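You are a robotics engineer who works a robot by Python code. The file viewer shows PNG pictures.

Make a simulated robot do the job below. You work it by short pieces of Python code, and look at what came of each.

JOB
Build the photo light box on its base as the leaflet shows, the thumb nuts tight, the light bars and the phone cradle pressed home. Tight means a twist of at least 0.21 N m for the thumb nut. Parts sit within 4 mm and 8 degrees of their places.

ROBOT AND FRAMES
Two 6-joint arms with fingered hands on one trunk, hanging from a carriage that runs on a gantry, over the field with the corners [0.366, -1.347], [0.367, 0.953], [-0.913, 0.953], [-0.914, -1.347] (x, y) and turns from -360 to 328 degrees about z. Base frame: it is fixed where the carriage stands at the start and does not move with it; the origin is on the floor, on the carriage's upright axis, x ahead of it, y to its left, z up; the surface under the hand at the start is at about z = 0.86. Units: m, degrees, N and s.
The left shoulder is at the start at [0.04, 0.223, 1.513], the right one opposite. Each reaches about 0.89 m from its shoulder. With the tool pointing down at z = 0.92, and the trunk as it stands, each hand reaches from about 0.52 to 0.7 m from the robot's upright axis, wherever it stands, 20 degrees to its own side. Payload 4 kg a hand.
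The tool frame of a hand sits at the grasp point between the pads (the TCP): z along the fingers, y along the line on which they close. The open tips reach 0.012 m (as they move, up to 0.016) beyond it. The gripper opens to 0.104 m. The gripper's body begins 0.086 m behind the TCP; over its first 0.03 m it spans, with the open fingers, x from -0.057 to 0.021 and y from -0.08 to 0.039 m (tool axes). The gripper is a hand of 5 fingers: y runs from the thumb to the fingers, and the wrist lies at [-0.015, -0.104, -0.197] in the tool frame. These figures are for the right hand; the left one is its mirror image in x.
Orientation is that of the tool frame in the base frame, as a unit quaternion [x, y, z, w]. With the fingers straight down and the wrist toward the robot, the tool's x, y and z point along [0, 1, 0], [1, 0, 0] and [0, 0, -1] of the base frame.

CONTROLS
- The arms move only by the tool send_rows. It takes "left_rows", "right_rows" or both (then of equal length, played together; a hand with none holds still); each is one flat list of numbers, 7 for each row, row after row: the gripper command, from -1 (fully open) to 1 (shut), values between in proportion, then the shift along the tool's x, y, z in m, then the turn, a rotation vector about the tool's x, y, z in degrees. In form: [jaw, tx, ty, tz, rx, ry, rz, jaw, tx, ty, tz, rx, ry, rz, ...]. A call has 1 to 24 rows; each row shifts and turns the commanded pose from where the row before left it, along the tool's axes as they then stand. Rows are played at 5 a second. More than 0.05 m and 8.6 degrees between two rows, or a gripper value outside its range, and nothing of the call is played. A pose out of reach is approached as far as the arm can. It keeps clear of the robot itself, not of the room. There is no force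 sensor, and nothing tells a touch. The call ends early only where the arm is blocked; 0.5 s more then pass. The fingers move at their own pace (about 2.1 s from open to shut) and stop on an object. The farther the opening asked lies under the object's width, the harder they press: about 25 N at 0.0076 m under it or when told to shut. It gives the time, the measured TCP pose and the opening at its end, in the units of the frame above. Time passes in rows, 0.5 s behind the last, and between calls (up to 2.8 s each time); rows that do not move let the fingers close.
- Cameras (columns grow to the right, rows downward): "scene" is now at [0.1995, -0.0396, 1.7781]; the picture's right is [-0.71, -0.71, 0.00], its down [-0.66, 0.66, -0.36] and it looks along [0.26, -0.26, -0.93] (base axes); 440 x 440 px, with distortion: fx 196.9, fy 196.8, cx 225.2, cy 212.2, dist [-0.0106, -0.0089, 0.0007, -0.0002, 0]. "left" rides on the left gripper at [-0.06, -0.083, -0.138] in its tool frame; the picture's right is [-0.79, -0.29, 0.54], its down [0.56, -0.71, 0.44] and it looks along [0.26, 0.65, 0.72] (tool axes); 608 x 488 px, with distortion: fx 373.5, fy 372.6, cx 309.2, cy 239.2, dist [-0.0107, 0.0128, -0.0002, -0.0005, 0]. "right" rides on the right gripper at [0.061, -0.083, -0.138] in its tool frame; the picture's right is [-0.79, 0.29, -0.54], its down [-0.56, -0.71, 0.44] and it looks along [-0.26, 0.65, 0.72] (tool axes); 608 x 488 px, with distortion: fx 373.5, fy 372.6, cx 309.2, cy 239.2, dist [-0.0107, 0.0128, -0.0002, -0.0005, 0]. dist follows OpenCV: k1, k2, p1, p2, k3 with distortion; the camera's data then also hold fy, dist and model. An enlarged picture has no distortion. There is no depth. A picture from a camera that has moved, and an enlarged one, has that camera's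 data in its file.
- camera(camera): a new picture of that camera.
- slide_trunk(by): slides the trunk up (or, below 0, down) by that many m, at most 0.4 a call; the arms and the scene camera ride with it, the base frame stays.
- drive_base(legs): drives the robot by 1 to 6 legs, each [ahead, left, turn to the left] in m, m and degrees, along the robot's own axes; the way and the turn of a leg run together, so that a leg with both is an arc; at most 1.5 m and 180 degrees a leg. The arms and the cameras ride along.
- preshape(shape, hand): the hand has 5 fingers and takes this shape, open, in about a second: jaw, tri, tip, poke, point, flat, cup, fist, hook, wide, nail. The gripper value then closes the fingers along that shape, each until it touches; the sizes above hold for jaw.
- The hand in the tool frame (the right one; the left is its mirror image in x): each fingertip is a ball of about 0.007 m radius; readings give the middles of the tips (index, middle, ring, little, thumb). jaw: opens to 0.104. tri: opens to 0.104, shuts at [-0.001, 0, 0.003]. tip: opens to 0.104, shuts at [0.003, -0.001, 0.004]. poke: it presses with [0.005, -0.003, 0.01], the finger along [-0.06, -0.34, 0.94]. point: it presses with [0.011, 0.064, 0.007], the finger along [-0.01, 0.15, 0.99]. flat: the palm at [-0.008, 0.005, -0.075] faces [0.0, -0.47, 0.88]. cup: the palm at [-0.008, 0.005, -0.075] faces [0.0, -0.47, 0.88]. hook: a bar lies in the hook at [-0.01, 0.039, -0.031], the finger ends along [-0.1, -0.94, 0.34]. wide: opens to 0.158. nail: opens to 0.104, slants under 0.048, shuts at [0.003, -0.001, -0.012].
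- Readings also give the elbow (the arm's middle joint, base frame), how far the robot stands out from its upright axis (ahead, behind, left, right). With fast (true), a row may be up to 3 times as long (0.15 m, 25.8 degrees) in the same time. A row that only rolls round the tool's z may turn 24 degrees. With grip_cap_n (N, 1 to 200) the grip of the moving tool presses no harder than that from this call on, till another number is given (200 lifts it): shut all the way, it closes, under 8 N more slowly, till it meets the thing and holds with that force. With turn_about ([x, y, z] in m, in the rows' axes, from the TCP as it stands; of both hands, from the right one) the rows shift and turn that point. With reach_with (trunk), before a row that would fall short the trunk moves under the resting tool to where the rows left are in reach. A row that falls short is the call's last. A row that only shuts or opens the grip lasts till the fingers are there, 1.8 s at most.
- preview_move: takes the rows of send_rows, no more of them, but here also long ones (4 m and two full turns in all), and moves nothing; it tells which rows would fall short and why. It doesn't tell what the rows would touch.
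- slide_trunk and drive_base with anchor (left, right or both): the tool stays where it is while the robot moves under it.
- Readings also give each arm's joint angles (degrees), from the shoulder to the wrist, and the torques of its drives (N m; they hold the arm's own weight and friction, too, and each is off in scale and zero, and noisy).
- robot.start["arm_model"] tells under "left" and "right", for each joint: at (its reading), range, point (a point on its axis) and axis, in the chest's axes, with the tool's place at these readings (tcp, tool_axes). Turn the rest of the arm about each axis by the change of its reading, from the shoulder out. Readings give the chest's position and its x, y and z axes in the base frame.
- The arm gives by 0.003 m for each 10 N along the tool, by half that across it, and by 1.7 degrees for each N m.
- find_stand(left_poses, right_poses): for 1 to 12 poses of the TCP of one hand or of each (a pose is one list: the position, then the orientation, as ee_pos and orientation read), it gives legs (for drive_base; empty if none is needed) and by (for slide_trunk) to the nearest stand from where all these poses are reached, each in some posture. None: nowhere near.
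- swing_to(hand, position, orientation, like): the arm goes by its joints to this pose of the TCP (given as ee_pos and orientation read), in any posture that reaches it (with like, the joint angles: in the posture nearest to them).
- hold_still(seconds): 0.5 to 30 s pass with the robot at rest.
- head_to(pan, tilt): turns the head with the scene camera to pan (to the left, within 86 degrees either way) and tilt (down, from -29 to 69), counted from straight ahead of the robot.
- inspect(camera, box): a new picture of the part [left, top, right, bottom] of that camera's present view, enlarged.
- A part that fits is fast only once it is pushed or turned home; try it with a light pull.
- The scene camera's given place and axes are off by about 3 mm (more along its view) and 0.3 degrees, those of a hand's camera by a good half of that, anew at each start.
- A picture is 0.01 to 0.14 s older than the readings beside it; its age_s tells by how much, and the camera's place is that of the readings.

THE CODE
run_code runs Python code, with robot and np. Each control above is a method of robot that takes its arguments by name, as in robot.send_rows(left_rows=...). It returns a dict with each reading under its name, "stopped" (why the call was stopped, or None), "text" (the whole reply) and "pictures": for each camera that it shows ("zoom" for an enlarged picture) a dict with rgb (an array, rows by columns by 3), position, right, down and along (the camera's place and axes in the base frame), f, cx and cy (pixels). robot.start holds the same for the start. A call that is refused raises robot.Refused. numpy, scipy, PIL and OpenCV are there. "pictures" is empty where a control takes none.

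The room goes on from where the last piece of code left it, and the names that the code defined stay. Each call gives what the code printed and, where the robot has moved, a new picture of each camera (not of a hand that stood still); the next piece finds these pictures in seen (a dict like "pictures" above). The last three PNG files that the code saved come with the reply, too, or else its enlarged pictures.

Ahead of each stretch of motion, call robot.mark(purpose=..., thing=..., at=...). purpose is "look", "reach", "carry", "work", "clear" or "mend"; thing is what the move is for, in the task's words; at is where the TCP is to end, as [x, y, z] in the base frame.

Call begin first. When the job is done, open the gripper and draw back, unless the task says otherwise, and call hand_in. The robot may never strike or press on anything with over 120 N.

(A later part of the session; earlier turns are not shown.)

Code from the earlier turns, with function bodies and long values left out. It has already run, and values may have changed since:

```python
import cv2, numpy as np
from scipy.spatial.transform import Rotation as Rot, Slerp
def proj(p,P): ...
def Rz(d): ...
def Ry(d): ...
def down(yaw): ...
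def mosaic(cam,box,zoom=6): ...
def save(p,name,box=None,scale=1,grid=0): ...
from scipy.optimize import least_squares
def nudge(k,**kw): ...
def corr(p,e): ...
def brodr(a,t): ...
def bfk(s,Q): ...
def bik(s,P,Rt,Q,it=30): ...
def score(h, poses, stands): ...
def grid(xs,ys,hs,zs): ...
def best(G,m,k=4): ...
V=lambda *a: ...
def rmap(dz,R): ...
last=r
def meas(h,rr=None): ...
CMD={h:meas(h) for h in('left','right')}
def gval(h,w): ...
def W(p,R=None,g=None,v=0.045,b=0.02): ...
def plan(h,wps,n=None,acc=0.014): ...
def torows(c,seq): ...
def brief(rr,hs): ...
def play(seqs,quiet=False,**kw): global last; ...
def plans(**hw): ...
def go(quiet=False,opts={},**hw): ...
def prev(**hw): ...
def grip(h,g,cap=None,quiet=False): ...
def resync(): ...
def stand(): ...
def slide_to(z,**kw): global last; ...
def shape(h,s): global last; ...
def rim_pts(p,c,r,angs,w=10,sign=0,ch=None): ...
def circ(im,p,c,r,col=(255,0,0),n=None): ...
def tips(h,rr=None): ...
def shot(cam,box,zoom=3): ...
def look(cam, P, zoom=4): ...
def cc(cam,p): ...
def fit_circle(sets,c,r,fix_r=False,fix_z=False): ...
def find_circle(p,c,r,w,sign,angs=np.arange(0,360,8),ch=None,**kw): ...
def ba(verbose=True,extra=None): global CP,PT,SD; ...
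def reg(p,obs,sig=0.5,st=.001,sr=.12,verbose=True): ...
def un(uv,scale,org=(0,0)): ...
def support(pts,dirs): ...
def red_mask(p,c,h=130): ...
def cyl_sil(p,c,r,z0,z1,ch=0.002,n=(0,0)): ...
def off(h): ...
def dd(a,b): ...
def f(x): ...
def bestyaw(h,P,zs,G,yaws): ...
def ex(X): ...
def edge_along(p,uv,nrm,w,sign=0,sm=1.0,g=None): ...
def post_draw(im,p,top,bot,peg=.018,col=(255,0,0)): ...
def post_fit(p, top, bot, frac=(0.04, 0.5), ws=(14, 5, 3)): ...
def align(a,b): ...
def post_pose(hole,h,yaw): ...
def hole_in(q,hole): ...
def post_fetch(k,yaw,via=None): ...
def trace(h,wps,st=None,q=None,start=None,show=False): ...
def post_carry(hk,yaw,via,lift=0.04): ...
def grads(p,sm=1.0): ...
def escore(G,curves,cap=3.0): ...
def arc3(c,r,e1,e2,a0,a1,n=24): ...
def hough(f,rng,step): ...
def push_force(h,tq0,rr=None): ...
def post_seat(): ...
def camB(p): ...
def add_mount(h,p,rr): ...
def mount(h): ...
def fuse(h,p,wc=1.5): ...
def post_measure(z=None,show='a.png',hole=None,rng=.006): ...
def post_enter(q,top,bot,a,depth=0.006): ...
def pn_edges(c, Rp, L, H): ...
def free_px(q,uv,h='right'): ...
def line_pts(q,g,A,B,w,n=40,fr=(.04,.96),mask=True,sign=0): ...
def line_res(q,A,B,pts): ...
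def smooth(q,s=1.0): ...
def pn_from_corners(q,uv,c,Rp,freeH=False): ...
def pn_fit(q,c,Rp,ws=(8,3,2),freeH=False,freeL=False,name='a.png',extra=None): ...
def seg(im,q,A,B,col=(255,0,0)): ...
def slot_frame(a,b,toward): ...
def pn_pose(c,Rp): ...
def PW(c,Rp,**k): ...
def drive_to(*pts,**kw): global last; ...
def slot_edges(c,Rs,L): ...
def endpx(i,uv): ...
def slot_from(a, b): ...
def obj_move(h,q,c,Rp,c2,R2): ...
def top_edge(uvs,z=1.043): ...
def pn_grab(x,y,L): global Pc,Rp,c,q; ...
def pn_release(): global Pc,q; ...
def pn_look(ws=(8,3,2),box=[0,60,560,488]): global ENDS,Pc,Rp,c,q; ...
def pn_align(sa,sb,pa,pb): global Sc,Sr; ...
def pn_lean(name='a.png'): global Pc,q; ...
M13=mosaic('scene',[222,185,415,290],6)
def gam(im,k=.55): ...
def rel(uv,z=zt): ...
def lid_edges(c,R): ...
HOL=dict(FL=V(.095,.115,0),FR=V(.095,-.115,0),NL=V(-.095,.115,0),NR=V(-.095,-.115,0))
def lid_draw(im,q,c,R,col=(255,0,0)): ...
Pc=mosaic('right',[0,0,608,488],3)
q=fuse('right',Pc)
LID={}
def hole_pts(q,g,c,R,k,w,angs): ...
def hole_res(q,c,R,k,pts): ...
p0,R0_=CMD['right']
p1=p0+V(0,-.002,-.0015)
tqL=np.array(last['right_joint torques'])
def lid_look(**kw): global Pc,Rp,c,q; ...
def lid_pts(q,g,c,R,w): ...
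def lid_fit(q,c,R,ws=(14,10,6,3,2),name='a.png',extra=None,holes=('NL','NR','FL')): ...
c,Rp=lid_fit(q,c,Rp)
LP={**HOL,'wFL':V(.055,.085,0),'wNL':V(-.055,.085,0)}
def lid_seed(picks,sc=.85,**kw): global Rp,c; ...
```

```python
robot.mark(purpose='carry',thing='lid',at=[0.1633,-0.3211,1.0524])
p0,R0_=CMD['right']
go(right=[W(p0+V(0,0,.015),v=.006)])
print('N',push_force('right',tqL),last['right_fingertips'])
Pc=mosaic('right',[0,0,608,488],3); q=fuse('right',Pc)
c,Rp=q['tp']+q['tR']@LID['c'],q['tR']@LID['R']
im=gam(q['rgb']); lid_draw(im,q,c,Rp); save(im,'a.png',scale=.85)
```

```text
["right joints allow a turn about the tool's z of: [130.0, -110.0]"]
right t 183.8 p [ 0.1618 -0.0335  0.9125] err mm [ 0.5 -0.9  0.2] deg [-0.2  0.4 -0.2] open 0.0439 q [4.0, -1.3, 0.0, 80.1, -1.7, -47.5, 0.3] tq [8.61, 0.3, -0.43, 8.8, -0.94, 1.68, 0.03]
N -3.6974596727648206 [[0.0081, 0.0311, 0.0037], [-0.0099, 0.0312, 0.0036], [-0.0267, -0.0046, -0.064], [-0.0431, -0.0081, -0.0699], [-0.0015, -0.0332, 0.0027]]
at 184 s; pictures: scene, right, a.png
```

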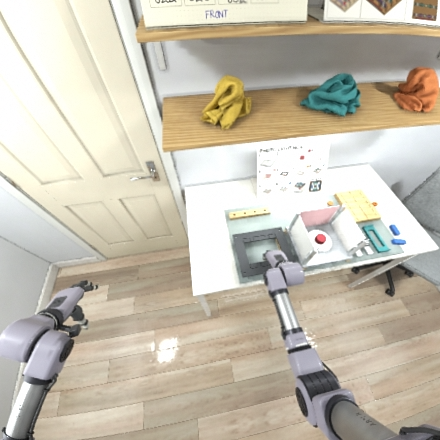

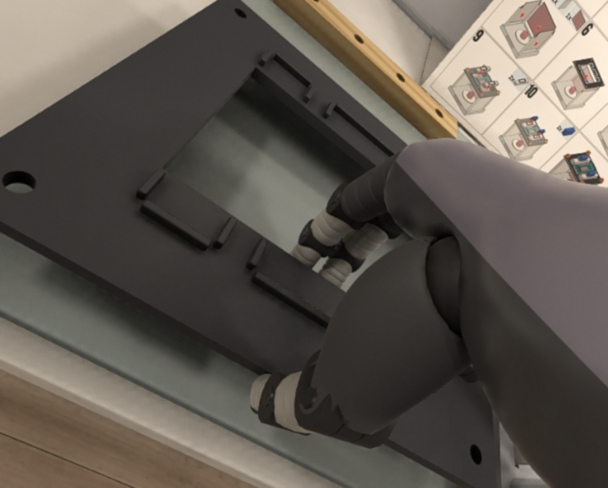

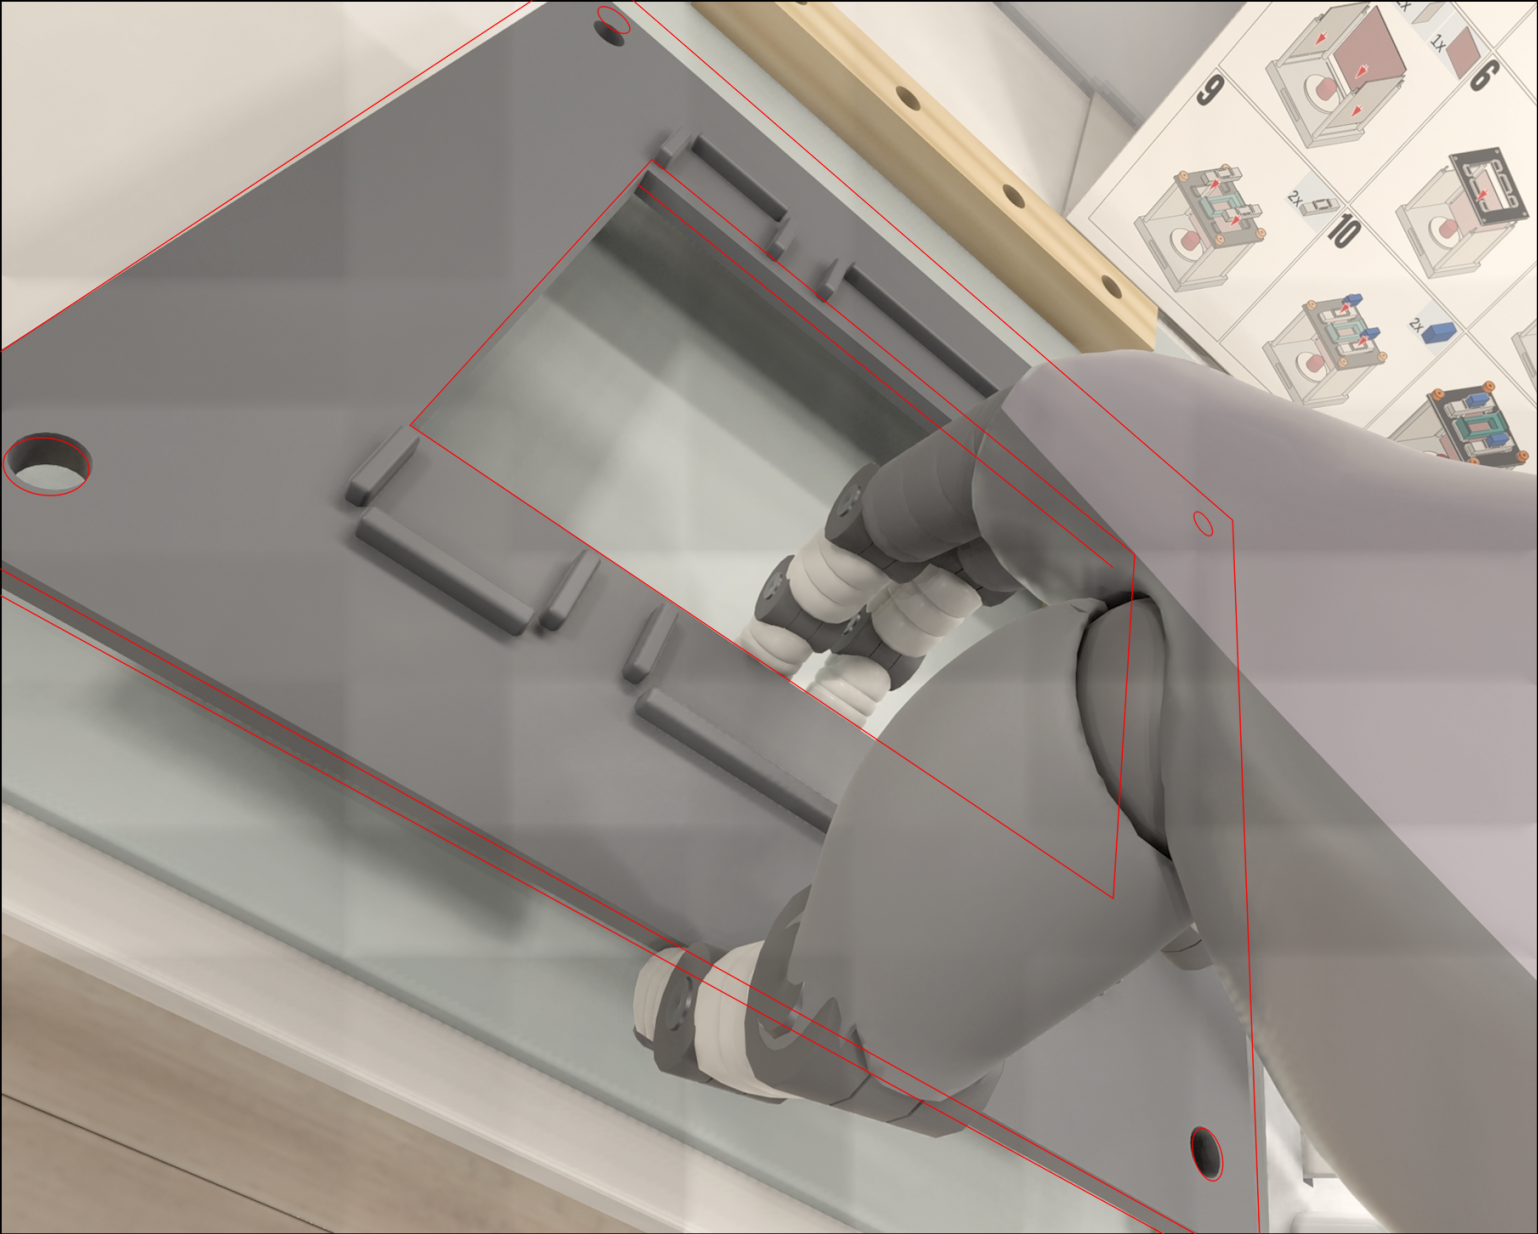

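```python
lid_seed(dict(NL=(50,461),NR=(1206,1152),FL=(609,33),wFL=(648,171),wNL=(413,425)))
```

```text
seed res [ 1.2 -0.2 -0.   0.9 -0.5  0.6 -0.8 -1.8 -0.6  0.4]
lid top centre [ 0.2424 -0.0328  0.9131] rot [0.38 1.48 0.29] res 0.22 0.47 TCP in lid mm [-80.9   0.5  -2.7] rot vs hand [0.5  1.24 0.38]
tips in lid mm [array([-49.7,   8.3,  -5.8]), array([-49.7,  -9.7,  -5.6]), array([-114.1,   -0.9,   -6.1])]
at 184 s; pictures: a.png
```

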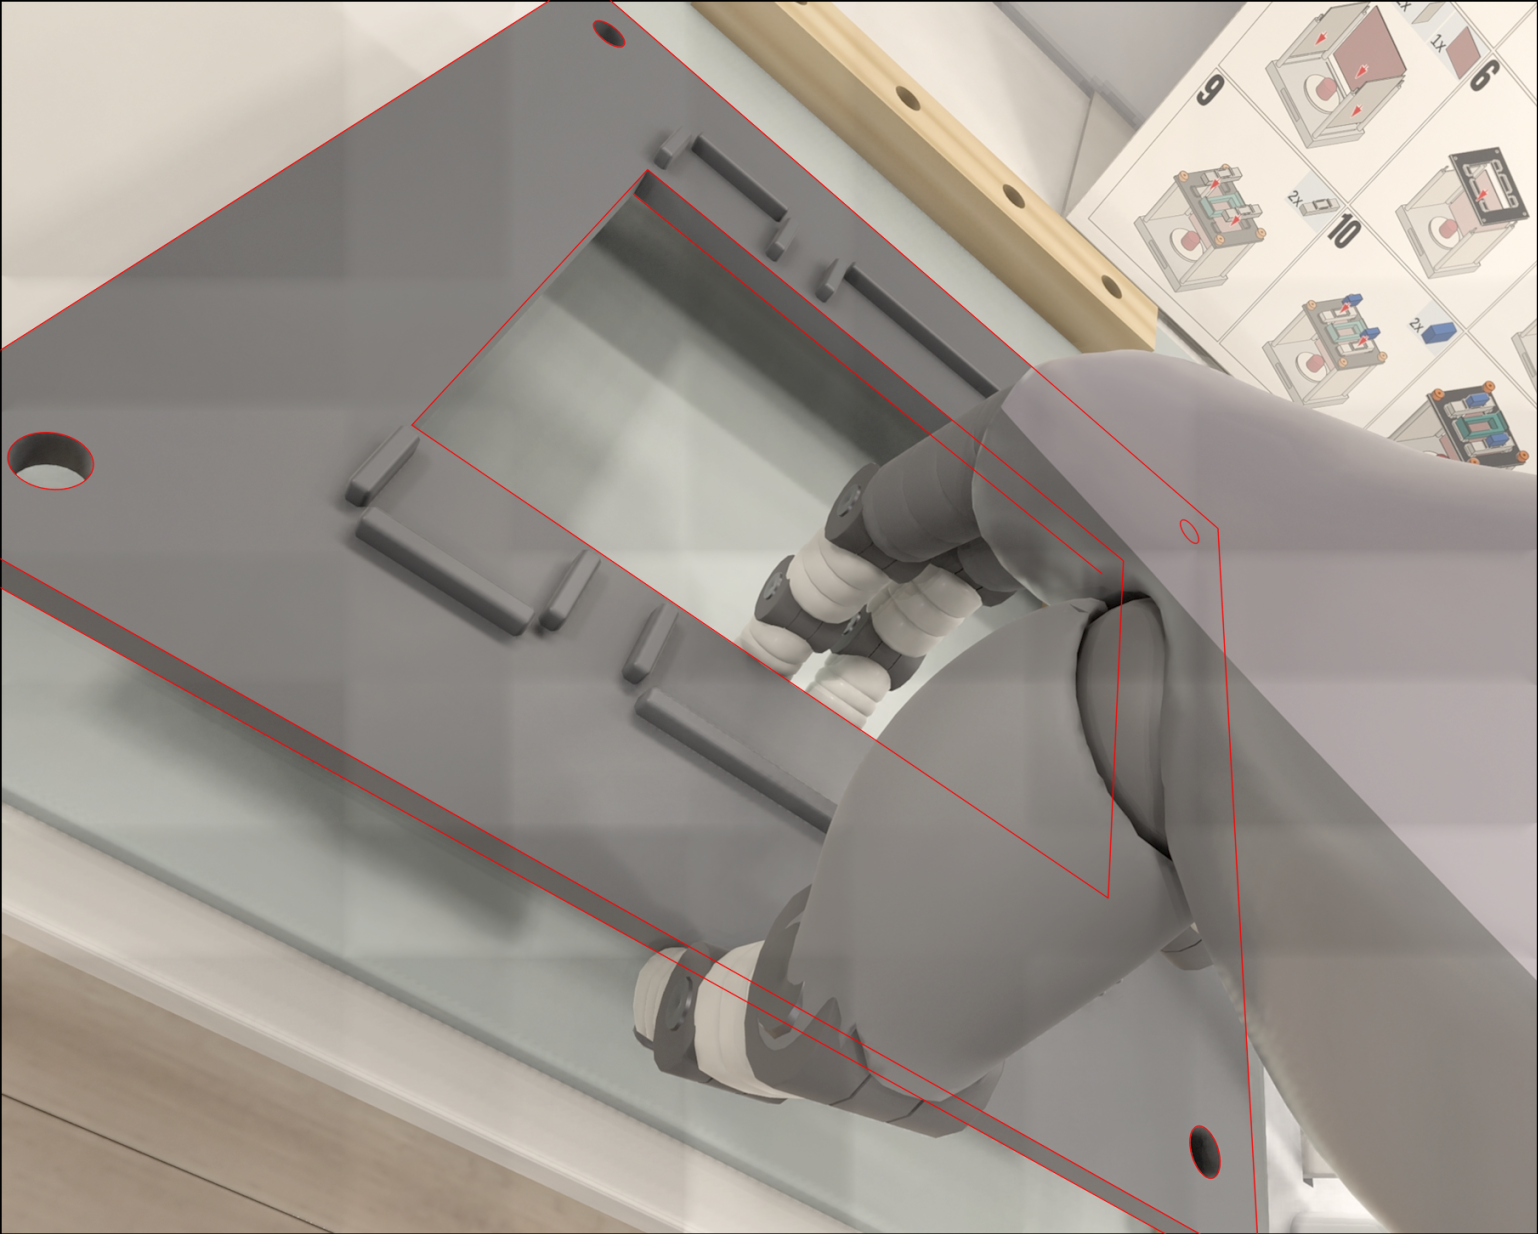

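```python
BCt=V(0.2437,-0.3215,1.0556)
ph,Rh=obj_move('right',q,c,Rp,V(0.2445,-0.034,1.098),np.eye(3))
wps=[W(ph,Rh,v=.03)]
print(trace('right',wps)); go(right=wps)
def lid_look(ws=(6,3,2),**kw):
    global Pc,q,c,Rp
    Pc=mosaic('right',[0,0,608,488],3); q=fuse('right',Pc)
    c,Rp=lid_fit(q,q['tp']+q['tR']@LID['c'],q['tR']@LID['R'],ws=ws,**kw)
lid_look()
```

```text
{'n': 8, 'minm': np.float64(1.38), 'endm': np.float64(1.38), 'maxdq': np.float64(5.7), 'q': array([  6.,  -2., 111.,  -2., -79.,  -1.])}
["right joints allow a turn about the tool's z of: [20.0, -100.0]"]
right t 185.8 p [ 0.1626 -0.0322  1.0946] err mm [-0.9  1.2 -0.5] deg [-0.   0.3 -0. ] open 0.0439 q [6.2, -2.3, 0.0, 111.2, -2.3, -79.2, -1.0] tq [8.99, 0.36, -0.2, 8.46, -0.75, 1.79, 0.08]
lid top centre [ 0.2433 -0.0343  1.0971] rot [ 0.55  0.58 -0.14] res 0.72 1.7 TCP in lid mm [-80.2   0.9  -3. ] rot vs hand [0.92 1.93 0.13]
tips in lid mm [array([-49. ,   8.9,  -5.8]), array([-48.9,  -9.1,  -5.4]), array([-112.9,    1.2,   -8.3])]
at 186 s; pictures: scene, right, a.png
```

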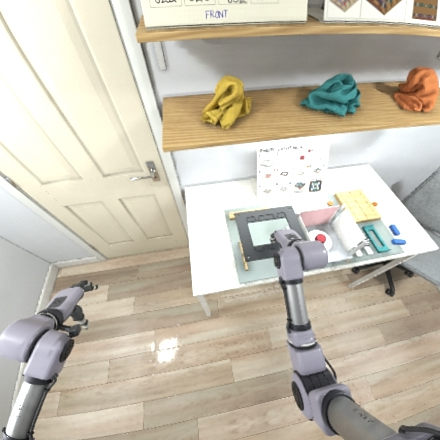

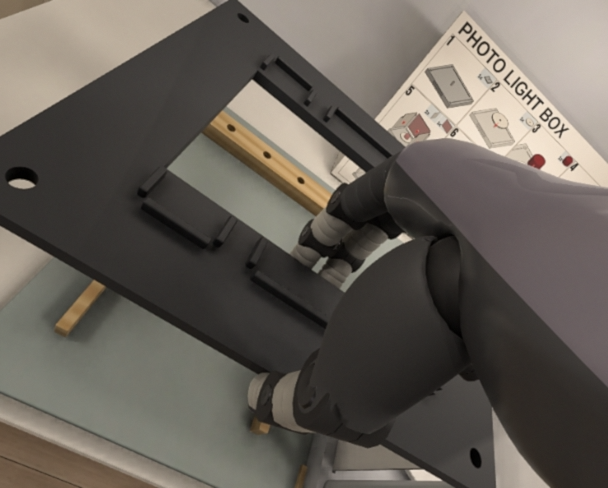

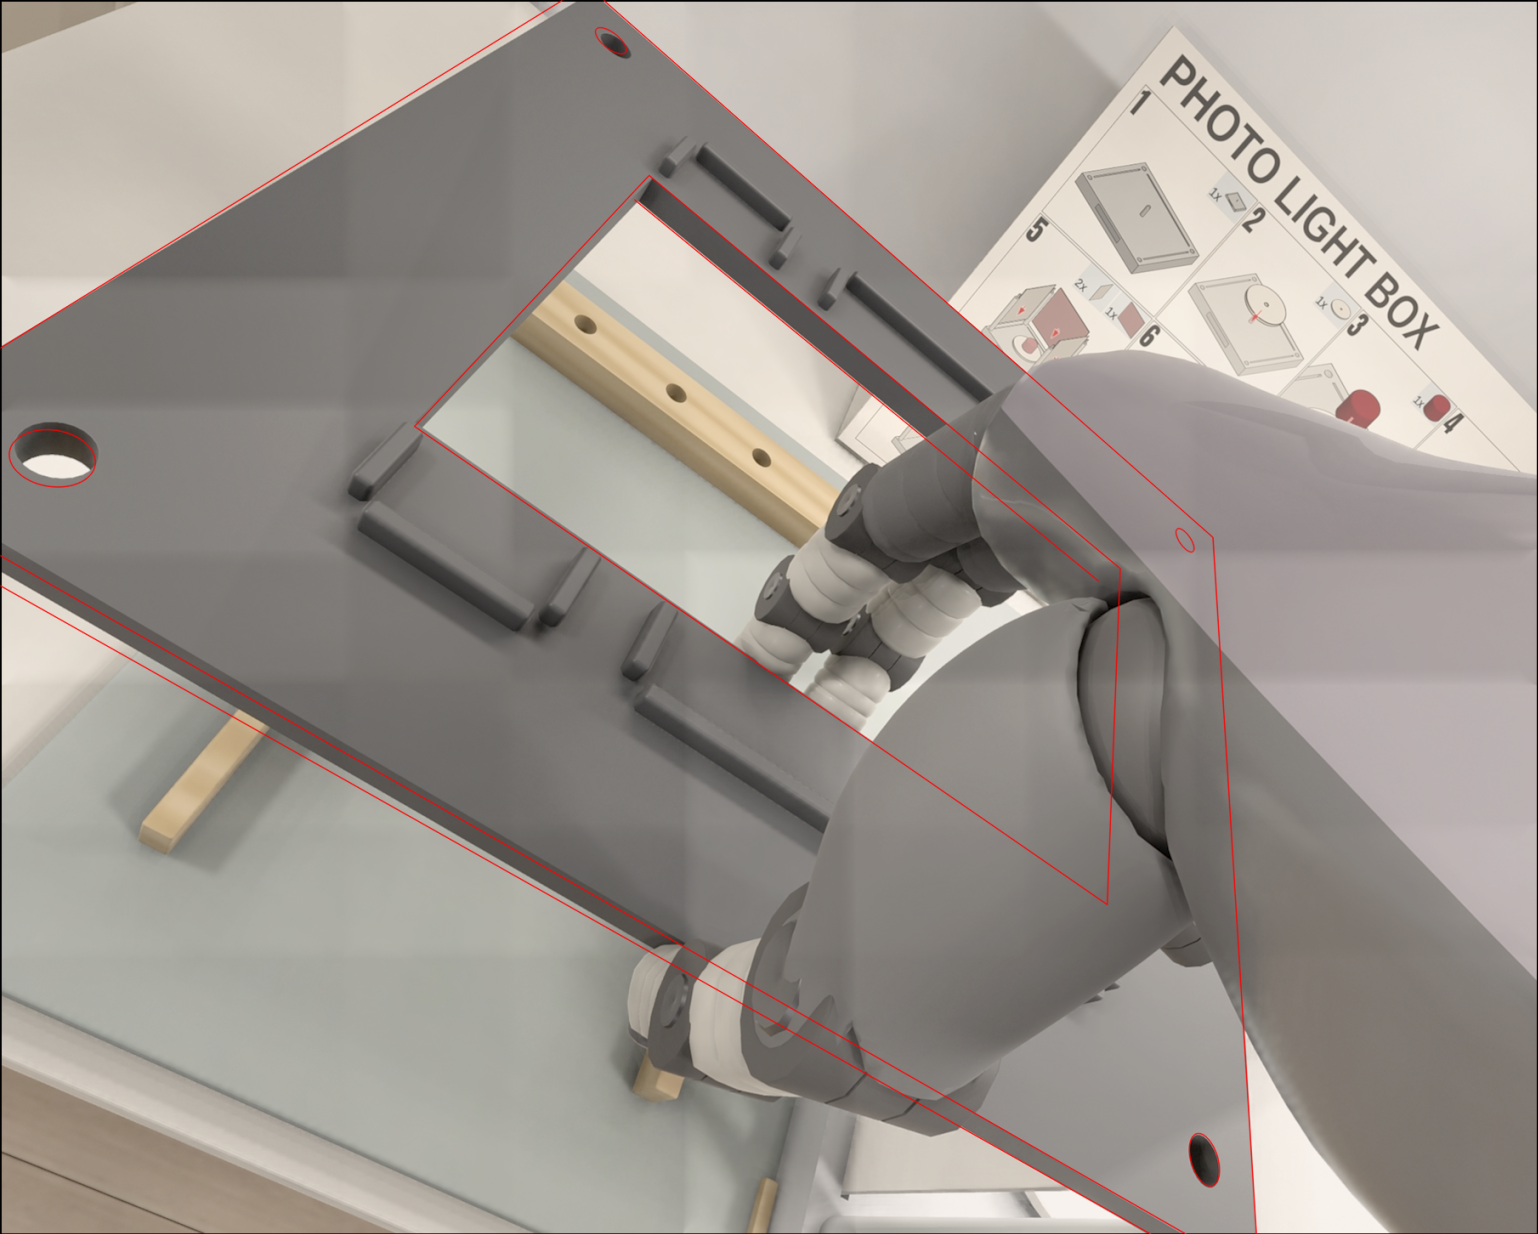

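```python
lid_seed(dict(NL=(56,451),NR=(1204,1160),FL=(616,45),wFL=(652,179),wNL=(419,424)))
print(last['right_fingertips'])
```

```text
seed res [ 2.5  0.1  0.   1.8 -1.8 -0.2 -0.3 -1.3 -1.8 -0.6]
lid top centre [ 0.244  -0.0344  1.0968] rot [-0.02  0.53 -0.87] res 0.25 0.5 TCP in lid mm [-81.   -0.   -2.6] rot vs hand [ 0.34  1.88 -0.59]
tips in lid mm [array([-49.9,   8.4,  -5.3]), array([-49.6,  -9.6,  -5.1]), array([-113.7,   -0.1,   -7.8])]
[[0.0081, 0.0311, 0.0037], [-0.0099, 0.0312, 0.0036], [-0.0267, -0.0046, -0.064], [-0.0427, -0.0071, -0.0697], [0.0003, -0.0329, 0.0042]]
at 186 s; pictures: a.png
```

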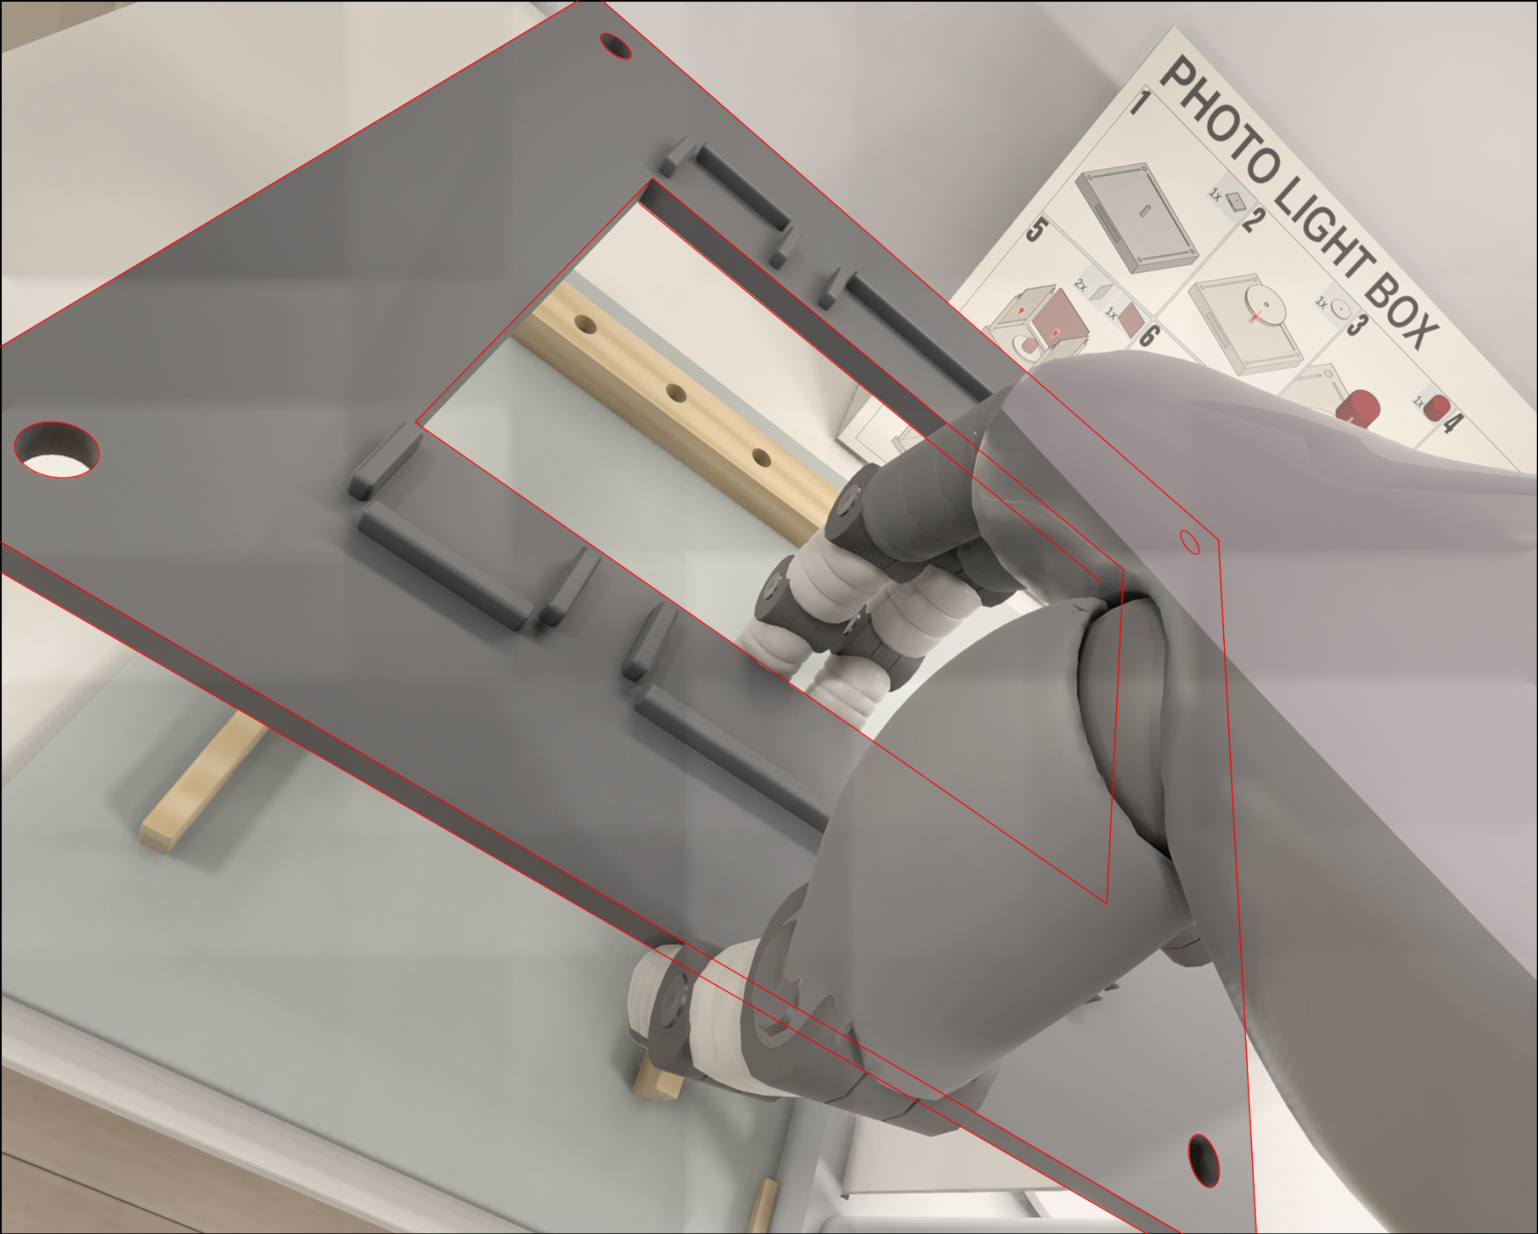

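```python
ph,Rh=obj_move('right',q,c,Rp,V(0.2437+.014,-0.3215+.035,1.096),Ry(-.2))
wps=[W(ph,Rh,v=.03)]
print(trace('right',wps)); go(right=wps)
ST={k:V(*PT['h'+k][:2],1.0656) for k in HOL}
def st_draw(im):
    for k,s in ST.items():
        circ(im,q,s,.003,(0,255,0),n=V(0,0,1)); circ(im,q,s-V(0,0,.018),.008,(0,255,0),n=V(0,0,1))
lid_look(ws=(10,6,3,2),extra=st_draw)
```

```text
{'n': 11, 'minm': np.float64(1.51), 'endm': np.float64(1.72), 'maxdq': np.float64(6.1), 'q': array([  6.,  43.,  93.,  42., -59.,   1.])}
["right joints allow a turn about the tool's z of: [160.0, -90.0]"]
right t 188.5 p [ 0.1769 -0.2865  1.0923] err mm [-0.2  0.2 -1. ] deg [-0.1 -0.1 -0.1] open 0.0439 q [5.6, 42.9, 0.0, 92.9, 41.6, -58.5, 1.5] tq [8.65, 9.74, -0.1, 6.49, -1.08, 2.01, 0.11]
lid top centre [ 0.2582 -0.286   1.0954] rot [-0.16  0.04  0.26] res 0.24 0.48 TCP in lid mm [-81.    0.1  -2.4] rot vs hand [ 0.25  2.31 -0.24]
tips in lid mm [array([-49.8,   8.3,  -4.9]), array([-49.7,  -9.7,  -4.7]), array([-113.7,    0.2,   -7.9])]
at 188 s; pictures: scene, right, a.png
```

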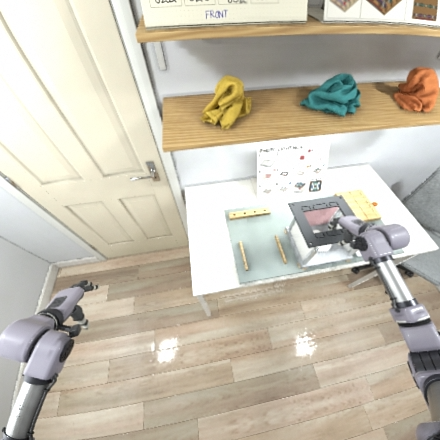

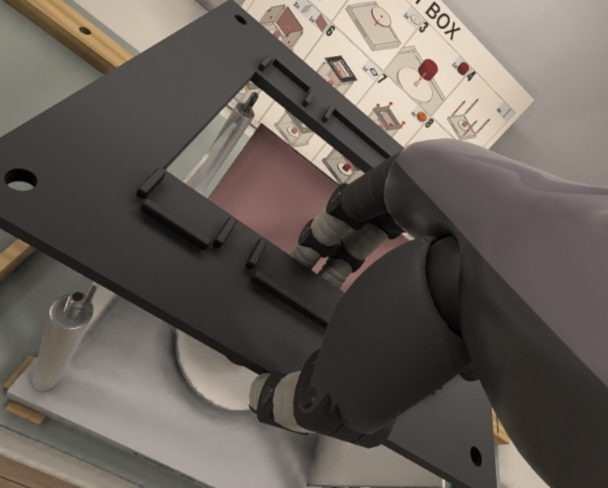

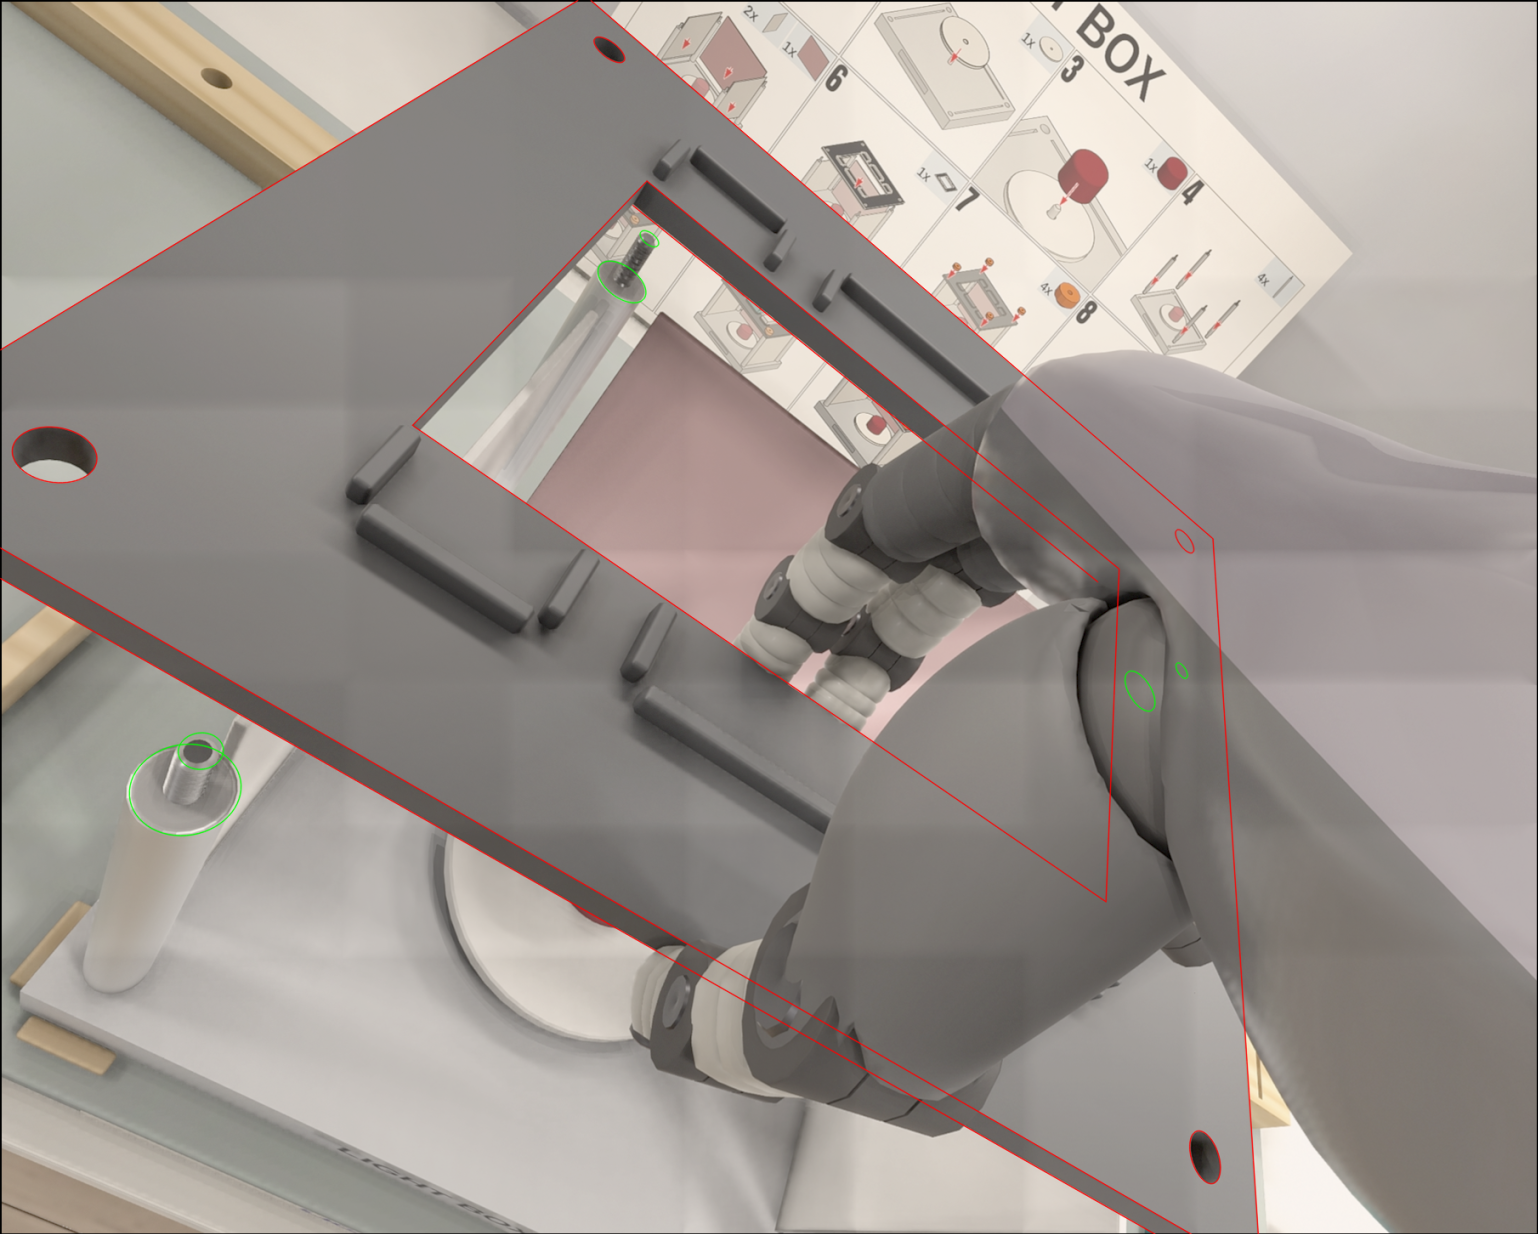

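```python
def zq(P,q,cam='right',zoom=6):
    z=look(cam,P,zoom); return {**z,**{k:q[k] for k in('position','right','down','along')}}
def crop(z,P,hw=90,hh=90,sc=4,draw=None,k=.7):
    im=gam(z['rgb'],k); u,v=proj(z,P).astype(int); H_,W_=im.shape[:2]; u=int(np.clip(u,hw,W_-hw)); v=int(np.clip(v,hh,H_-hh))
    im=cv2.resize(im[v-hh:v+hh,u-hw:u+hw],None,fx=sc,fy=sc,interpolation=cv2.INTER_CUBIC)
    o=dict(z); o.update(rgb=im,f=z['f']*sc,cx=(z['cx']-(u-hw)+.5)*sc-.5,cy=(z['cy']-(v-hh)+.5)*sc-.5); return o
Z={k:crop(zq(ST[k]-V(0,0,.009),q),ST[k]-V(0,0,.012),sc=4) for k in('NL','FL')}
ims=[]
for k,z in Z.items():
    im=z['rgb'].copy(); circ(im,z,ST[k],.0024,(0,255,0),n=V(0,0,1)); circ(im,z,ST[k]-V(0,0,.018),.008,(0,255,0),n=V(0,0,1)); ims.append(im)
save(np.hstack(ims),'a.png')
m=cc('scene',M13); ims=[]
for k in('FL','FR','NL','NR'):
    z=crop(m,ST[k]-V(0,0,.012),30,30,6,k=1.3); im=z['rgb'].copy(); circ(im,z,ST[k],.003,(0,255,0),n=V(0,0,1)); circ(im,z,ST[k]-V(0,0,.018),.008,(0,255,0),n=V(0,0,1)); ims.append(im)
ims2=[]
for k in('FL','FR','NL','NR'):
    P=PT['h'+k]; z=crop(m,P,30,30,6,k=1.3); im=z['rgb'].copy(); circ(im,z,P,.008,(0,255,0),n=V(0,0,1)); ims2.append(im)
save(np.vstack([np.hstack(ims),np.hstack(ims2)]),'b.png')
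```

```text
at 188 s; pictures: a.png, b.png
```

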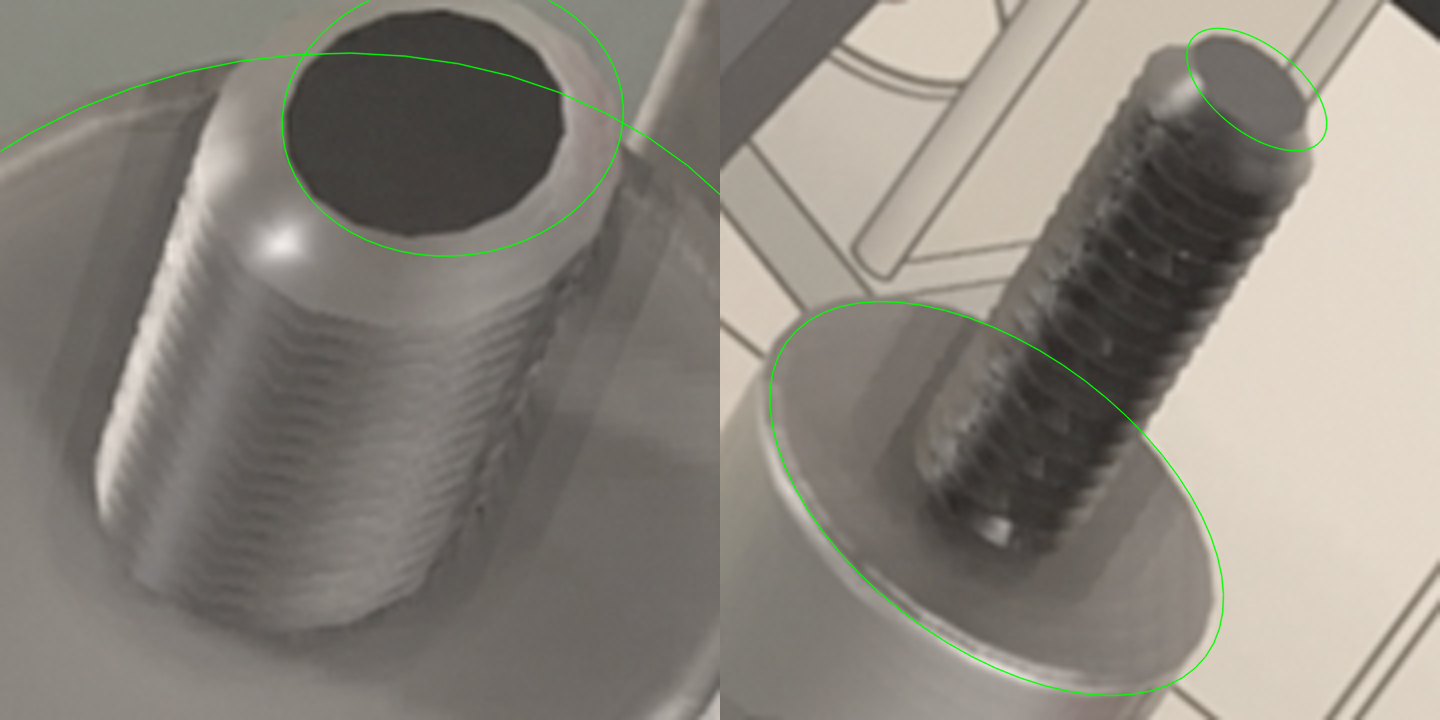

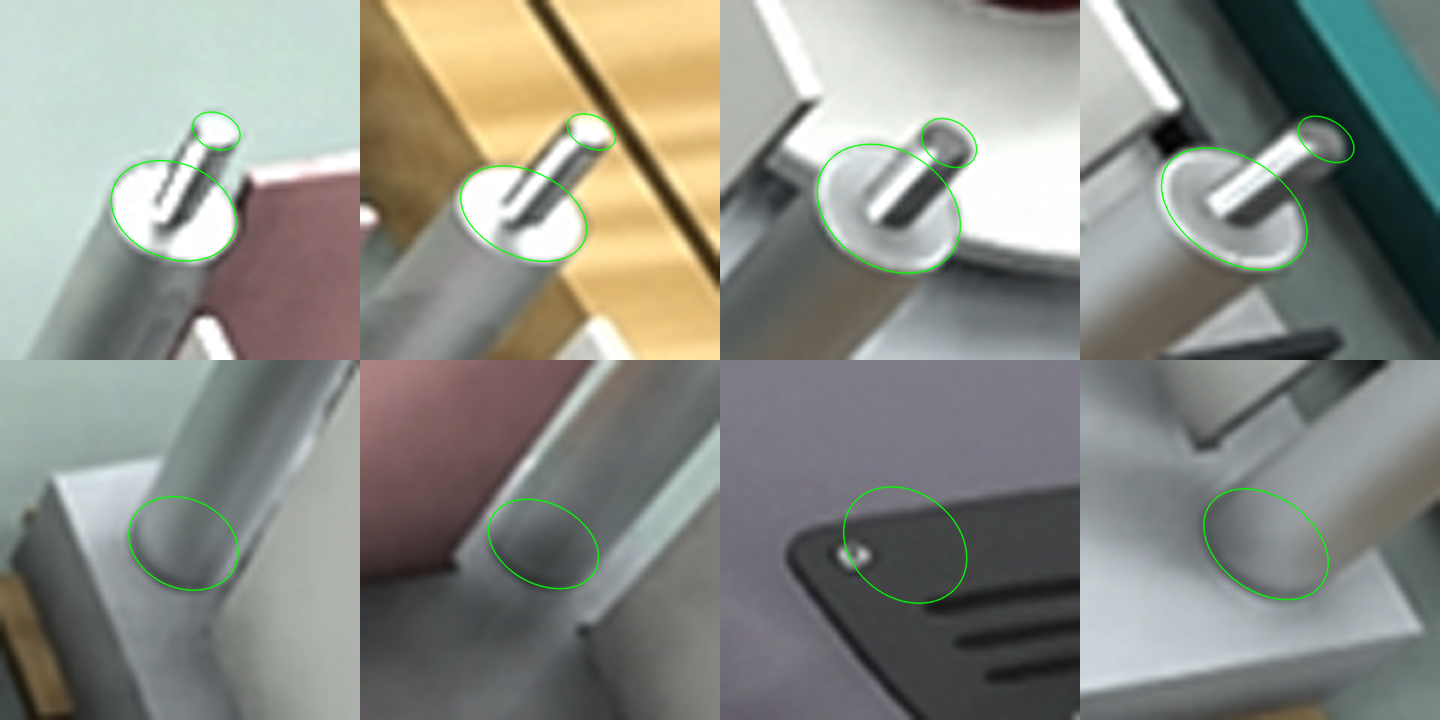

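```python
BC0=np.mean([ST[k] for k in ST],0); print(BC0)
ph,Rh=obj_move('right',q,c,Rp,V(BC0[0],BC0[1]+.0002,1.0656+.008+.003),Rz(-.05)@Ry(-.25))
go(right=[W(ph+V(0,0,.011),Rh,v=.015,b=.008),W(ph,v=.005)])
lid_look(ws=(8,5,3,2),extra=st_draw)
def lid_chk():
    global Z
    print({k:((c+Rp@(HOL[k]-V(0,0,.008))-ST[k])*1000).round(1) for k in HOL})
    Z={k:crop(zq(c+Rp@HOL[k],q),c+Rp@HOL[k],130,130,sc=2.5,k=.5) for k in('NL','NR')}; ims=[]
    for k,z in Z.items():
        im=z['rgb'].copy(); circ(im,z,ST[k],.002,(0,255,0),n=V(0,0,1)); circ(im,z,c+Rp@HOL[k],.0045,n=Rp[:,2]);circ(im,z,c+Rp@(HOL[k]-V(0,0,.008)),.0045,n=Rp[:,2]); ims.append(im)
    save(np.hstack(ims),'b.png')
lid_chk(); tqL=np.array(last['right_joint torques'])
```

```text
[ 0.2437 -0.3215  1.0656]
["right joints allow a turn about the tool's z of: [160.0, -70.0]"]
right t 189.9 p [ 0.1614 -0.3216  1.0748] err mm [-1.3 -0.1  0.7] deg [ 0.   0.1 -0.3] open 0.0439 q [3.1, 46.7, 0.0, 88.2, 47.7, -52.5, -2.0] tq [8.47, 10.34, -0.54, 6.51, -0.99, 2.05, 0.08]
lid top centre [ 0.2432 -0.3215  1.0767] rot [ 0.12 -0.04 -0.04] res 0.23 0.49 TCP in lid mm [-81.    0.1  -2.4] rot vs hand [ 0.31  2.41 -0.2 ]
tips in lid mm [array([-49.8,   8.3,  -4.8]), array([-49.7,  -9.7,  -4.6]), array([-113.7,    0.3,   -8. ])]
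{'FL': array([-0.5, -0.1,  3.4]), 'FR': array([-0.5, -0. ,  2.9]), 'NL': array([-0.6,  0.1,  3.3]), 'NR': array([-0.5,  0.1,  2.8])}
at 190 s; pictures: scene, right, a.png, b.png
```

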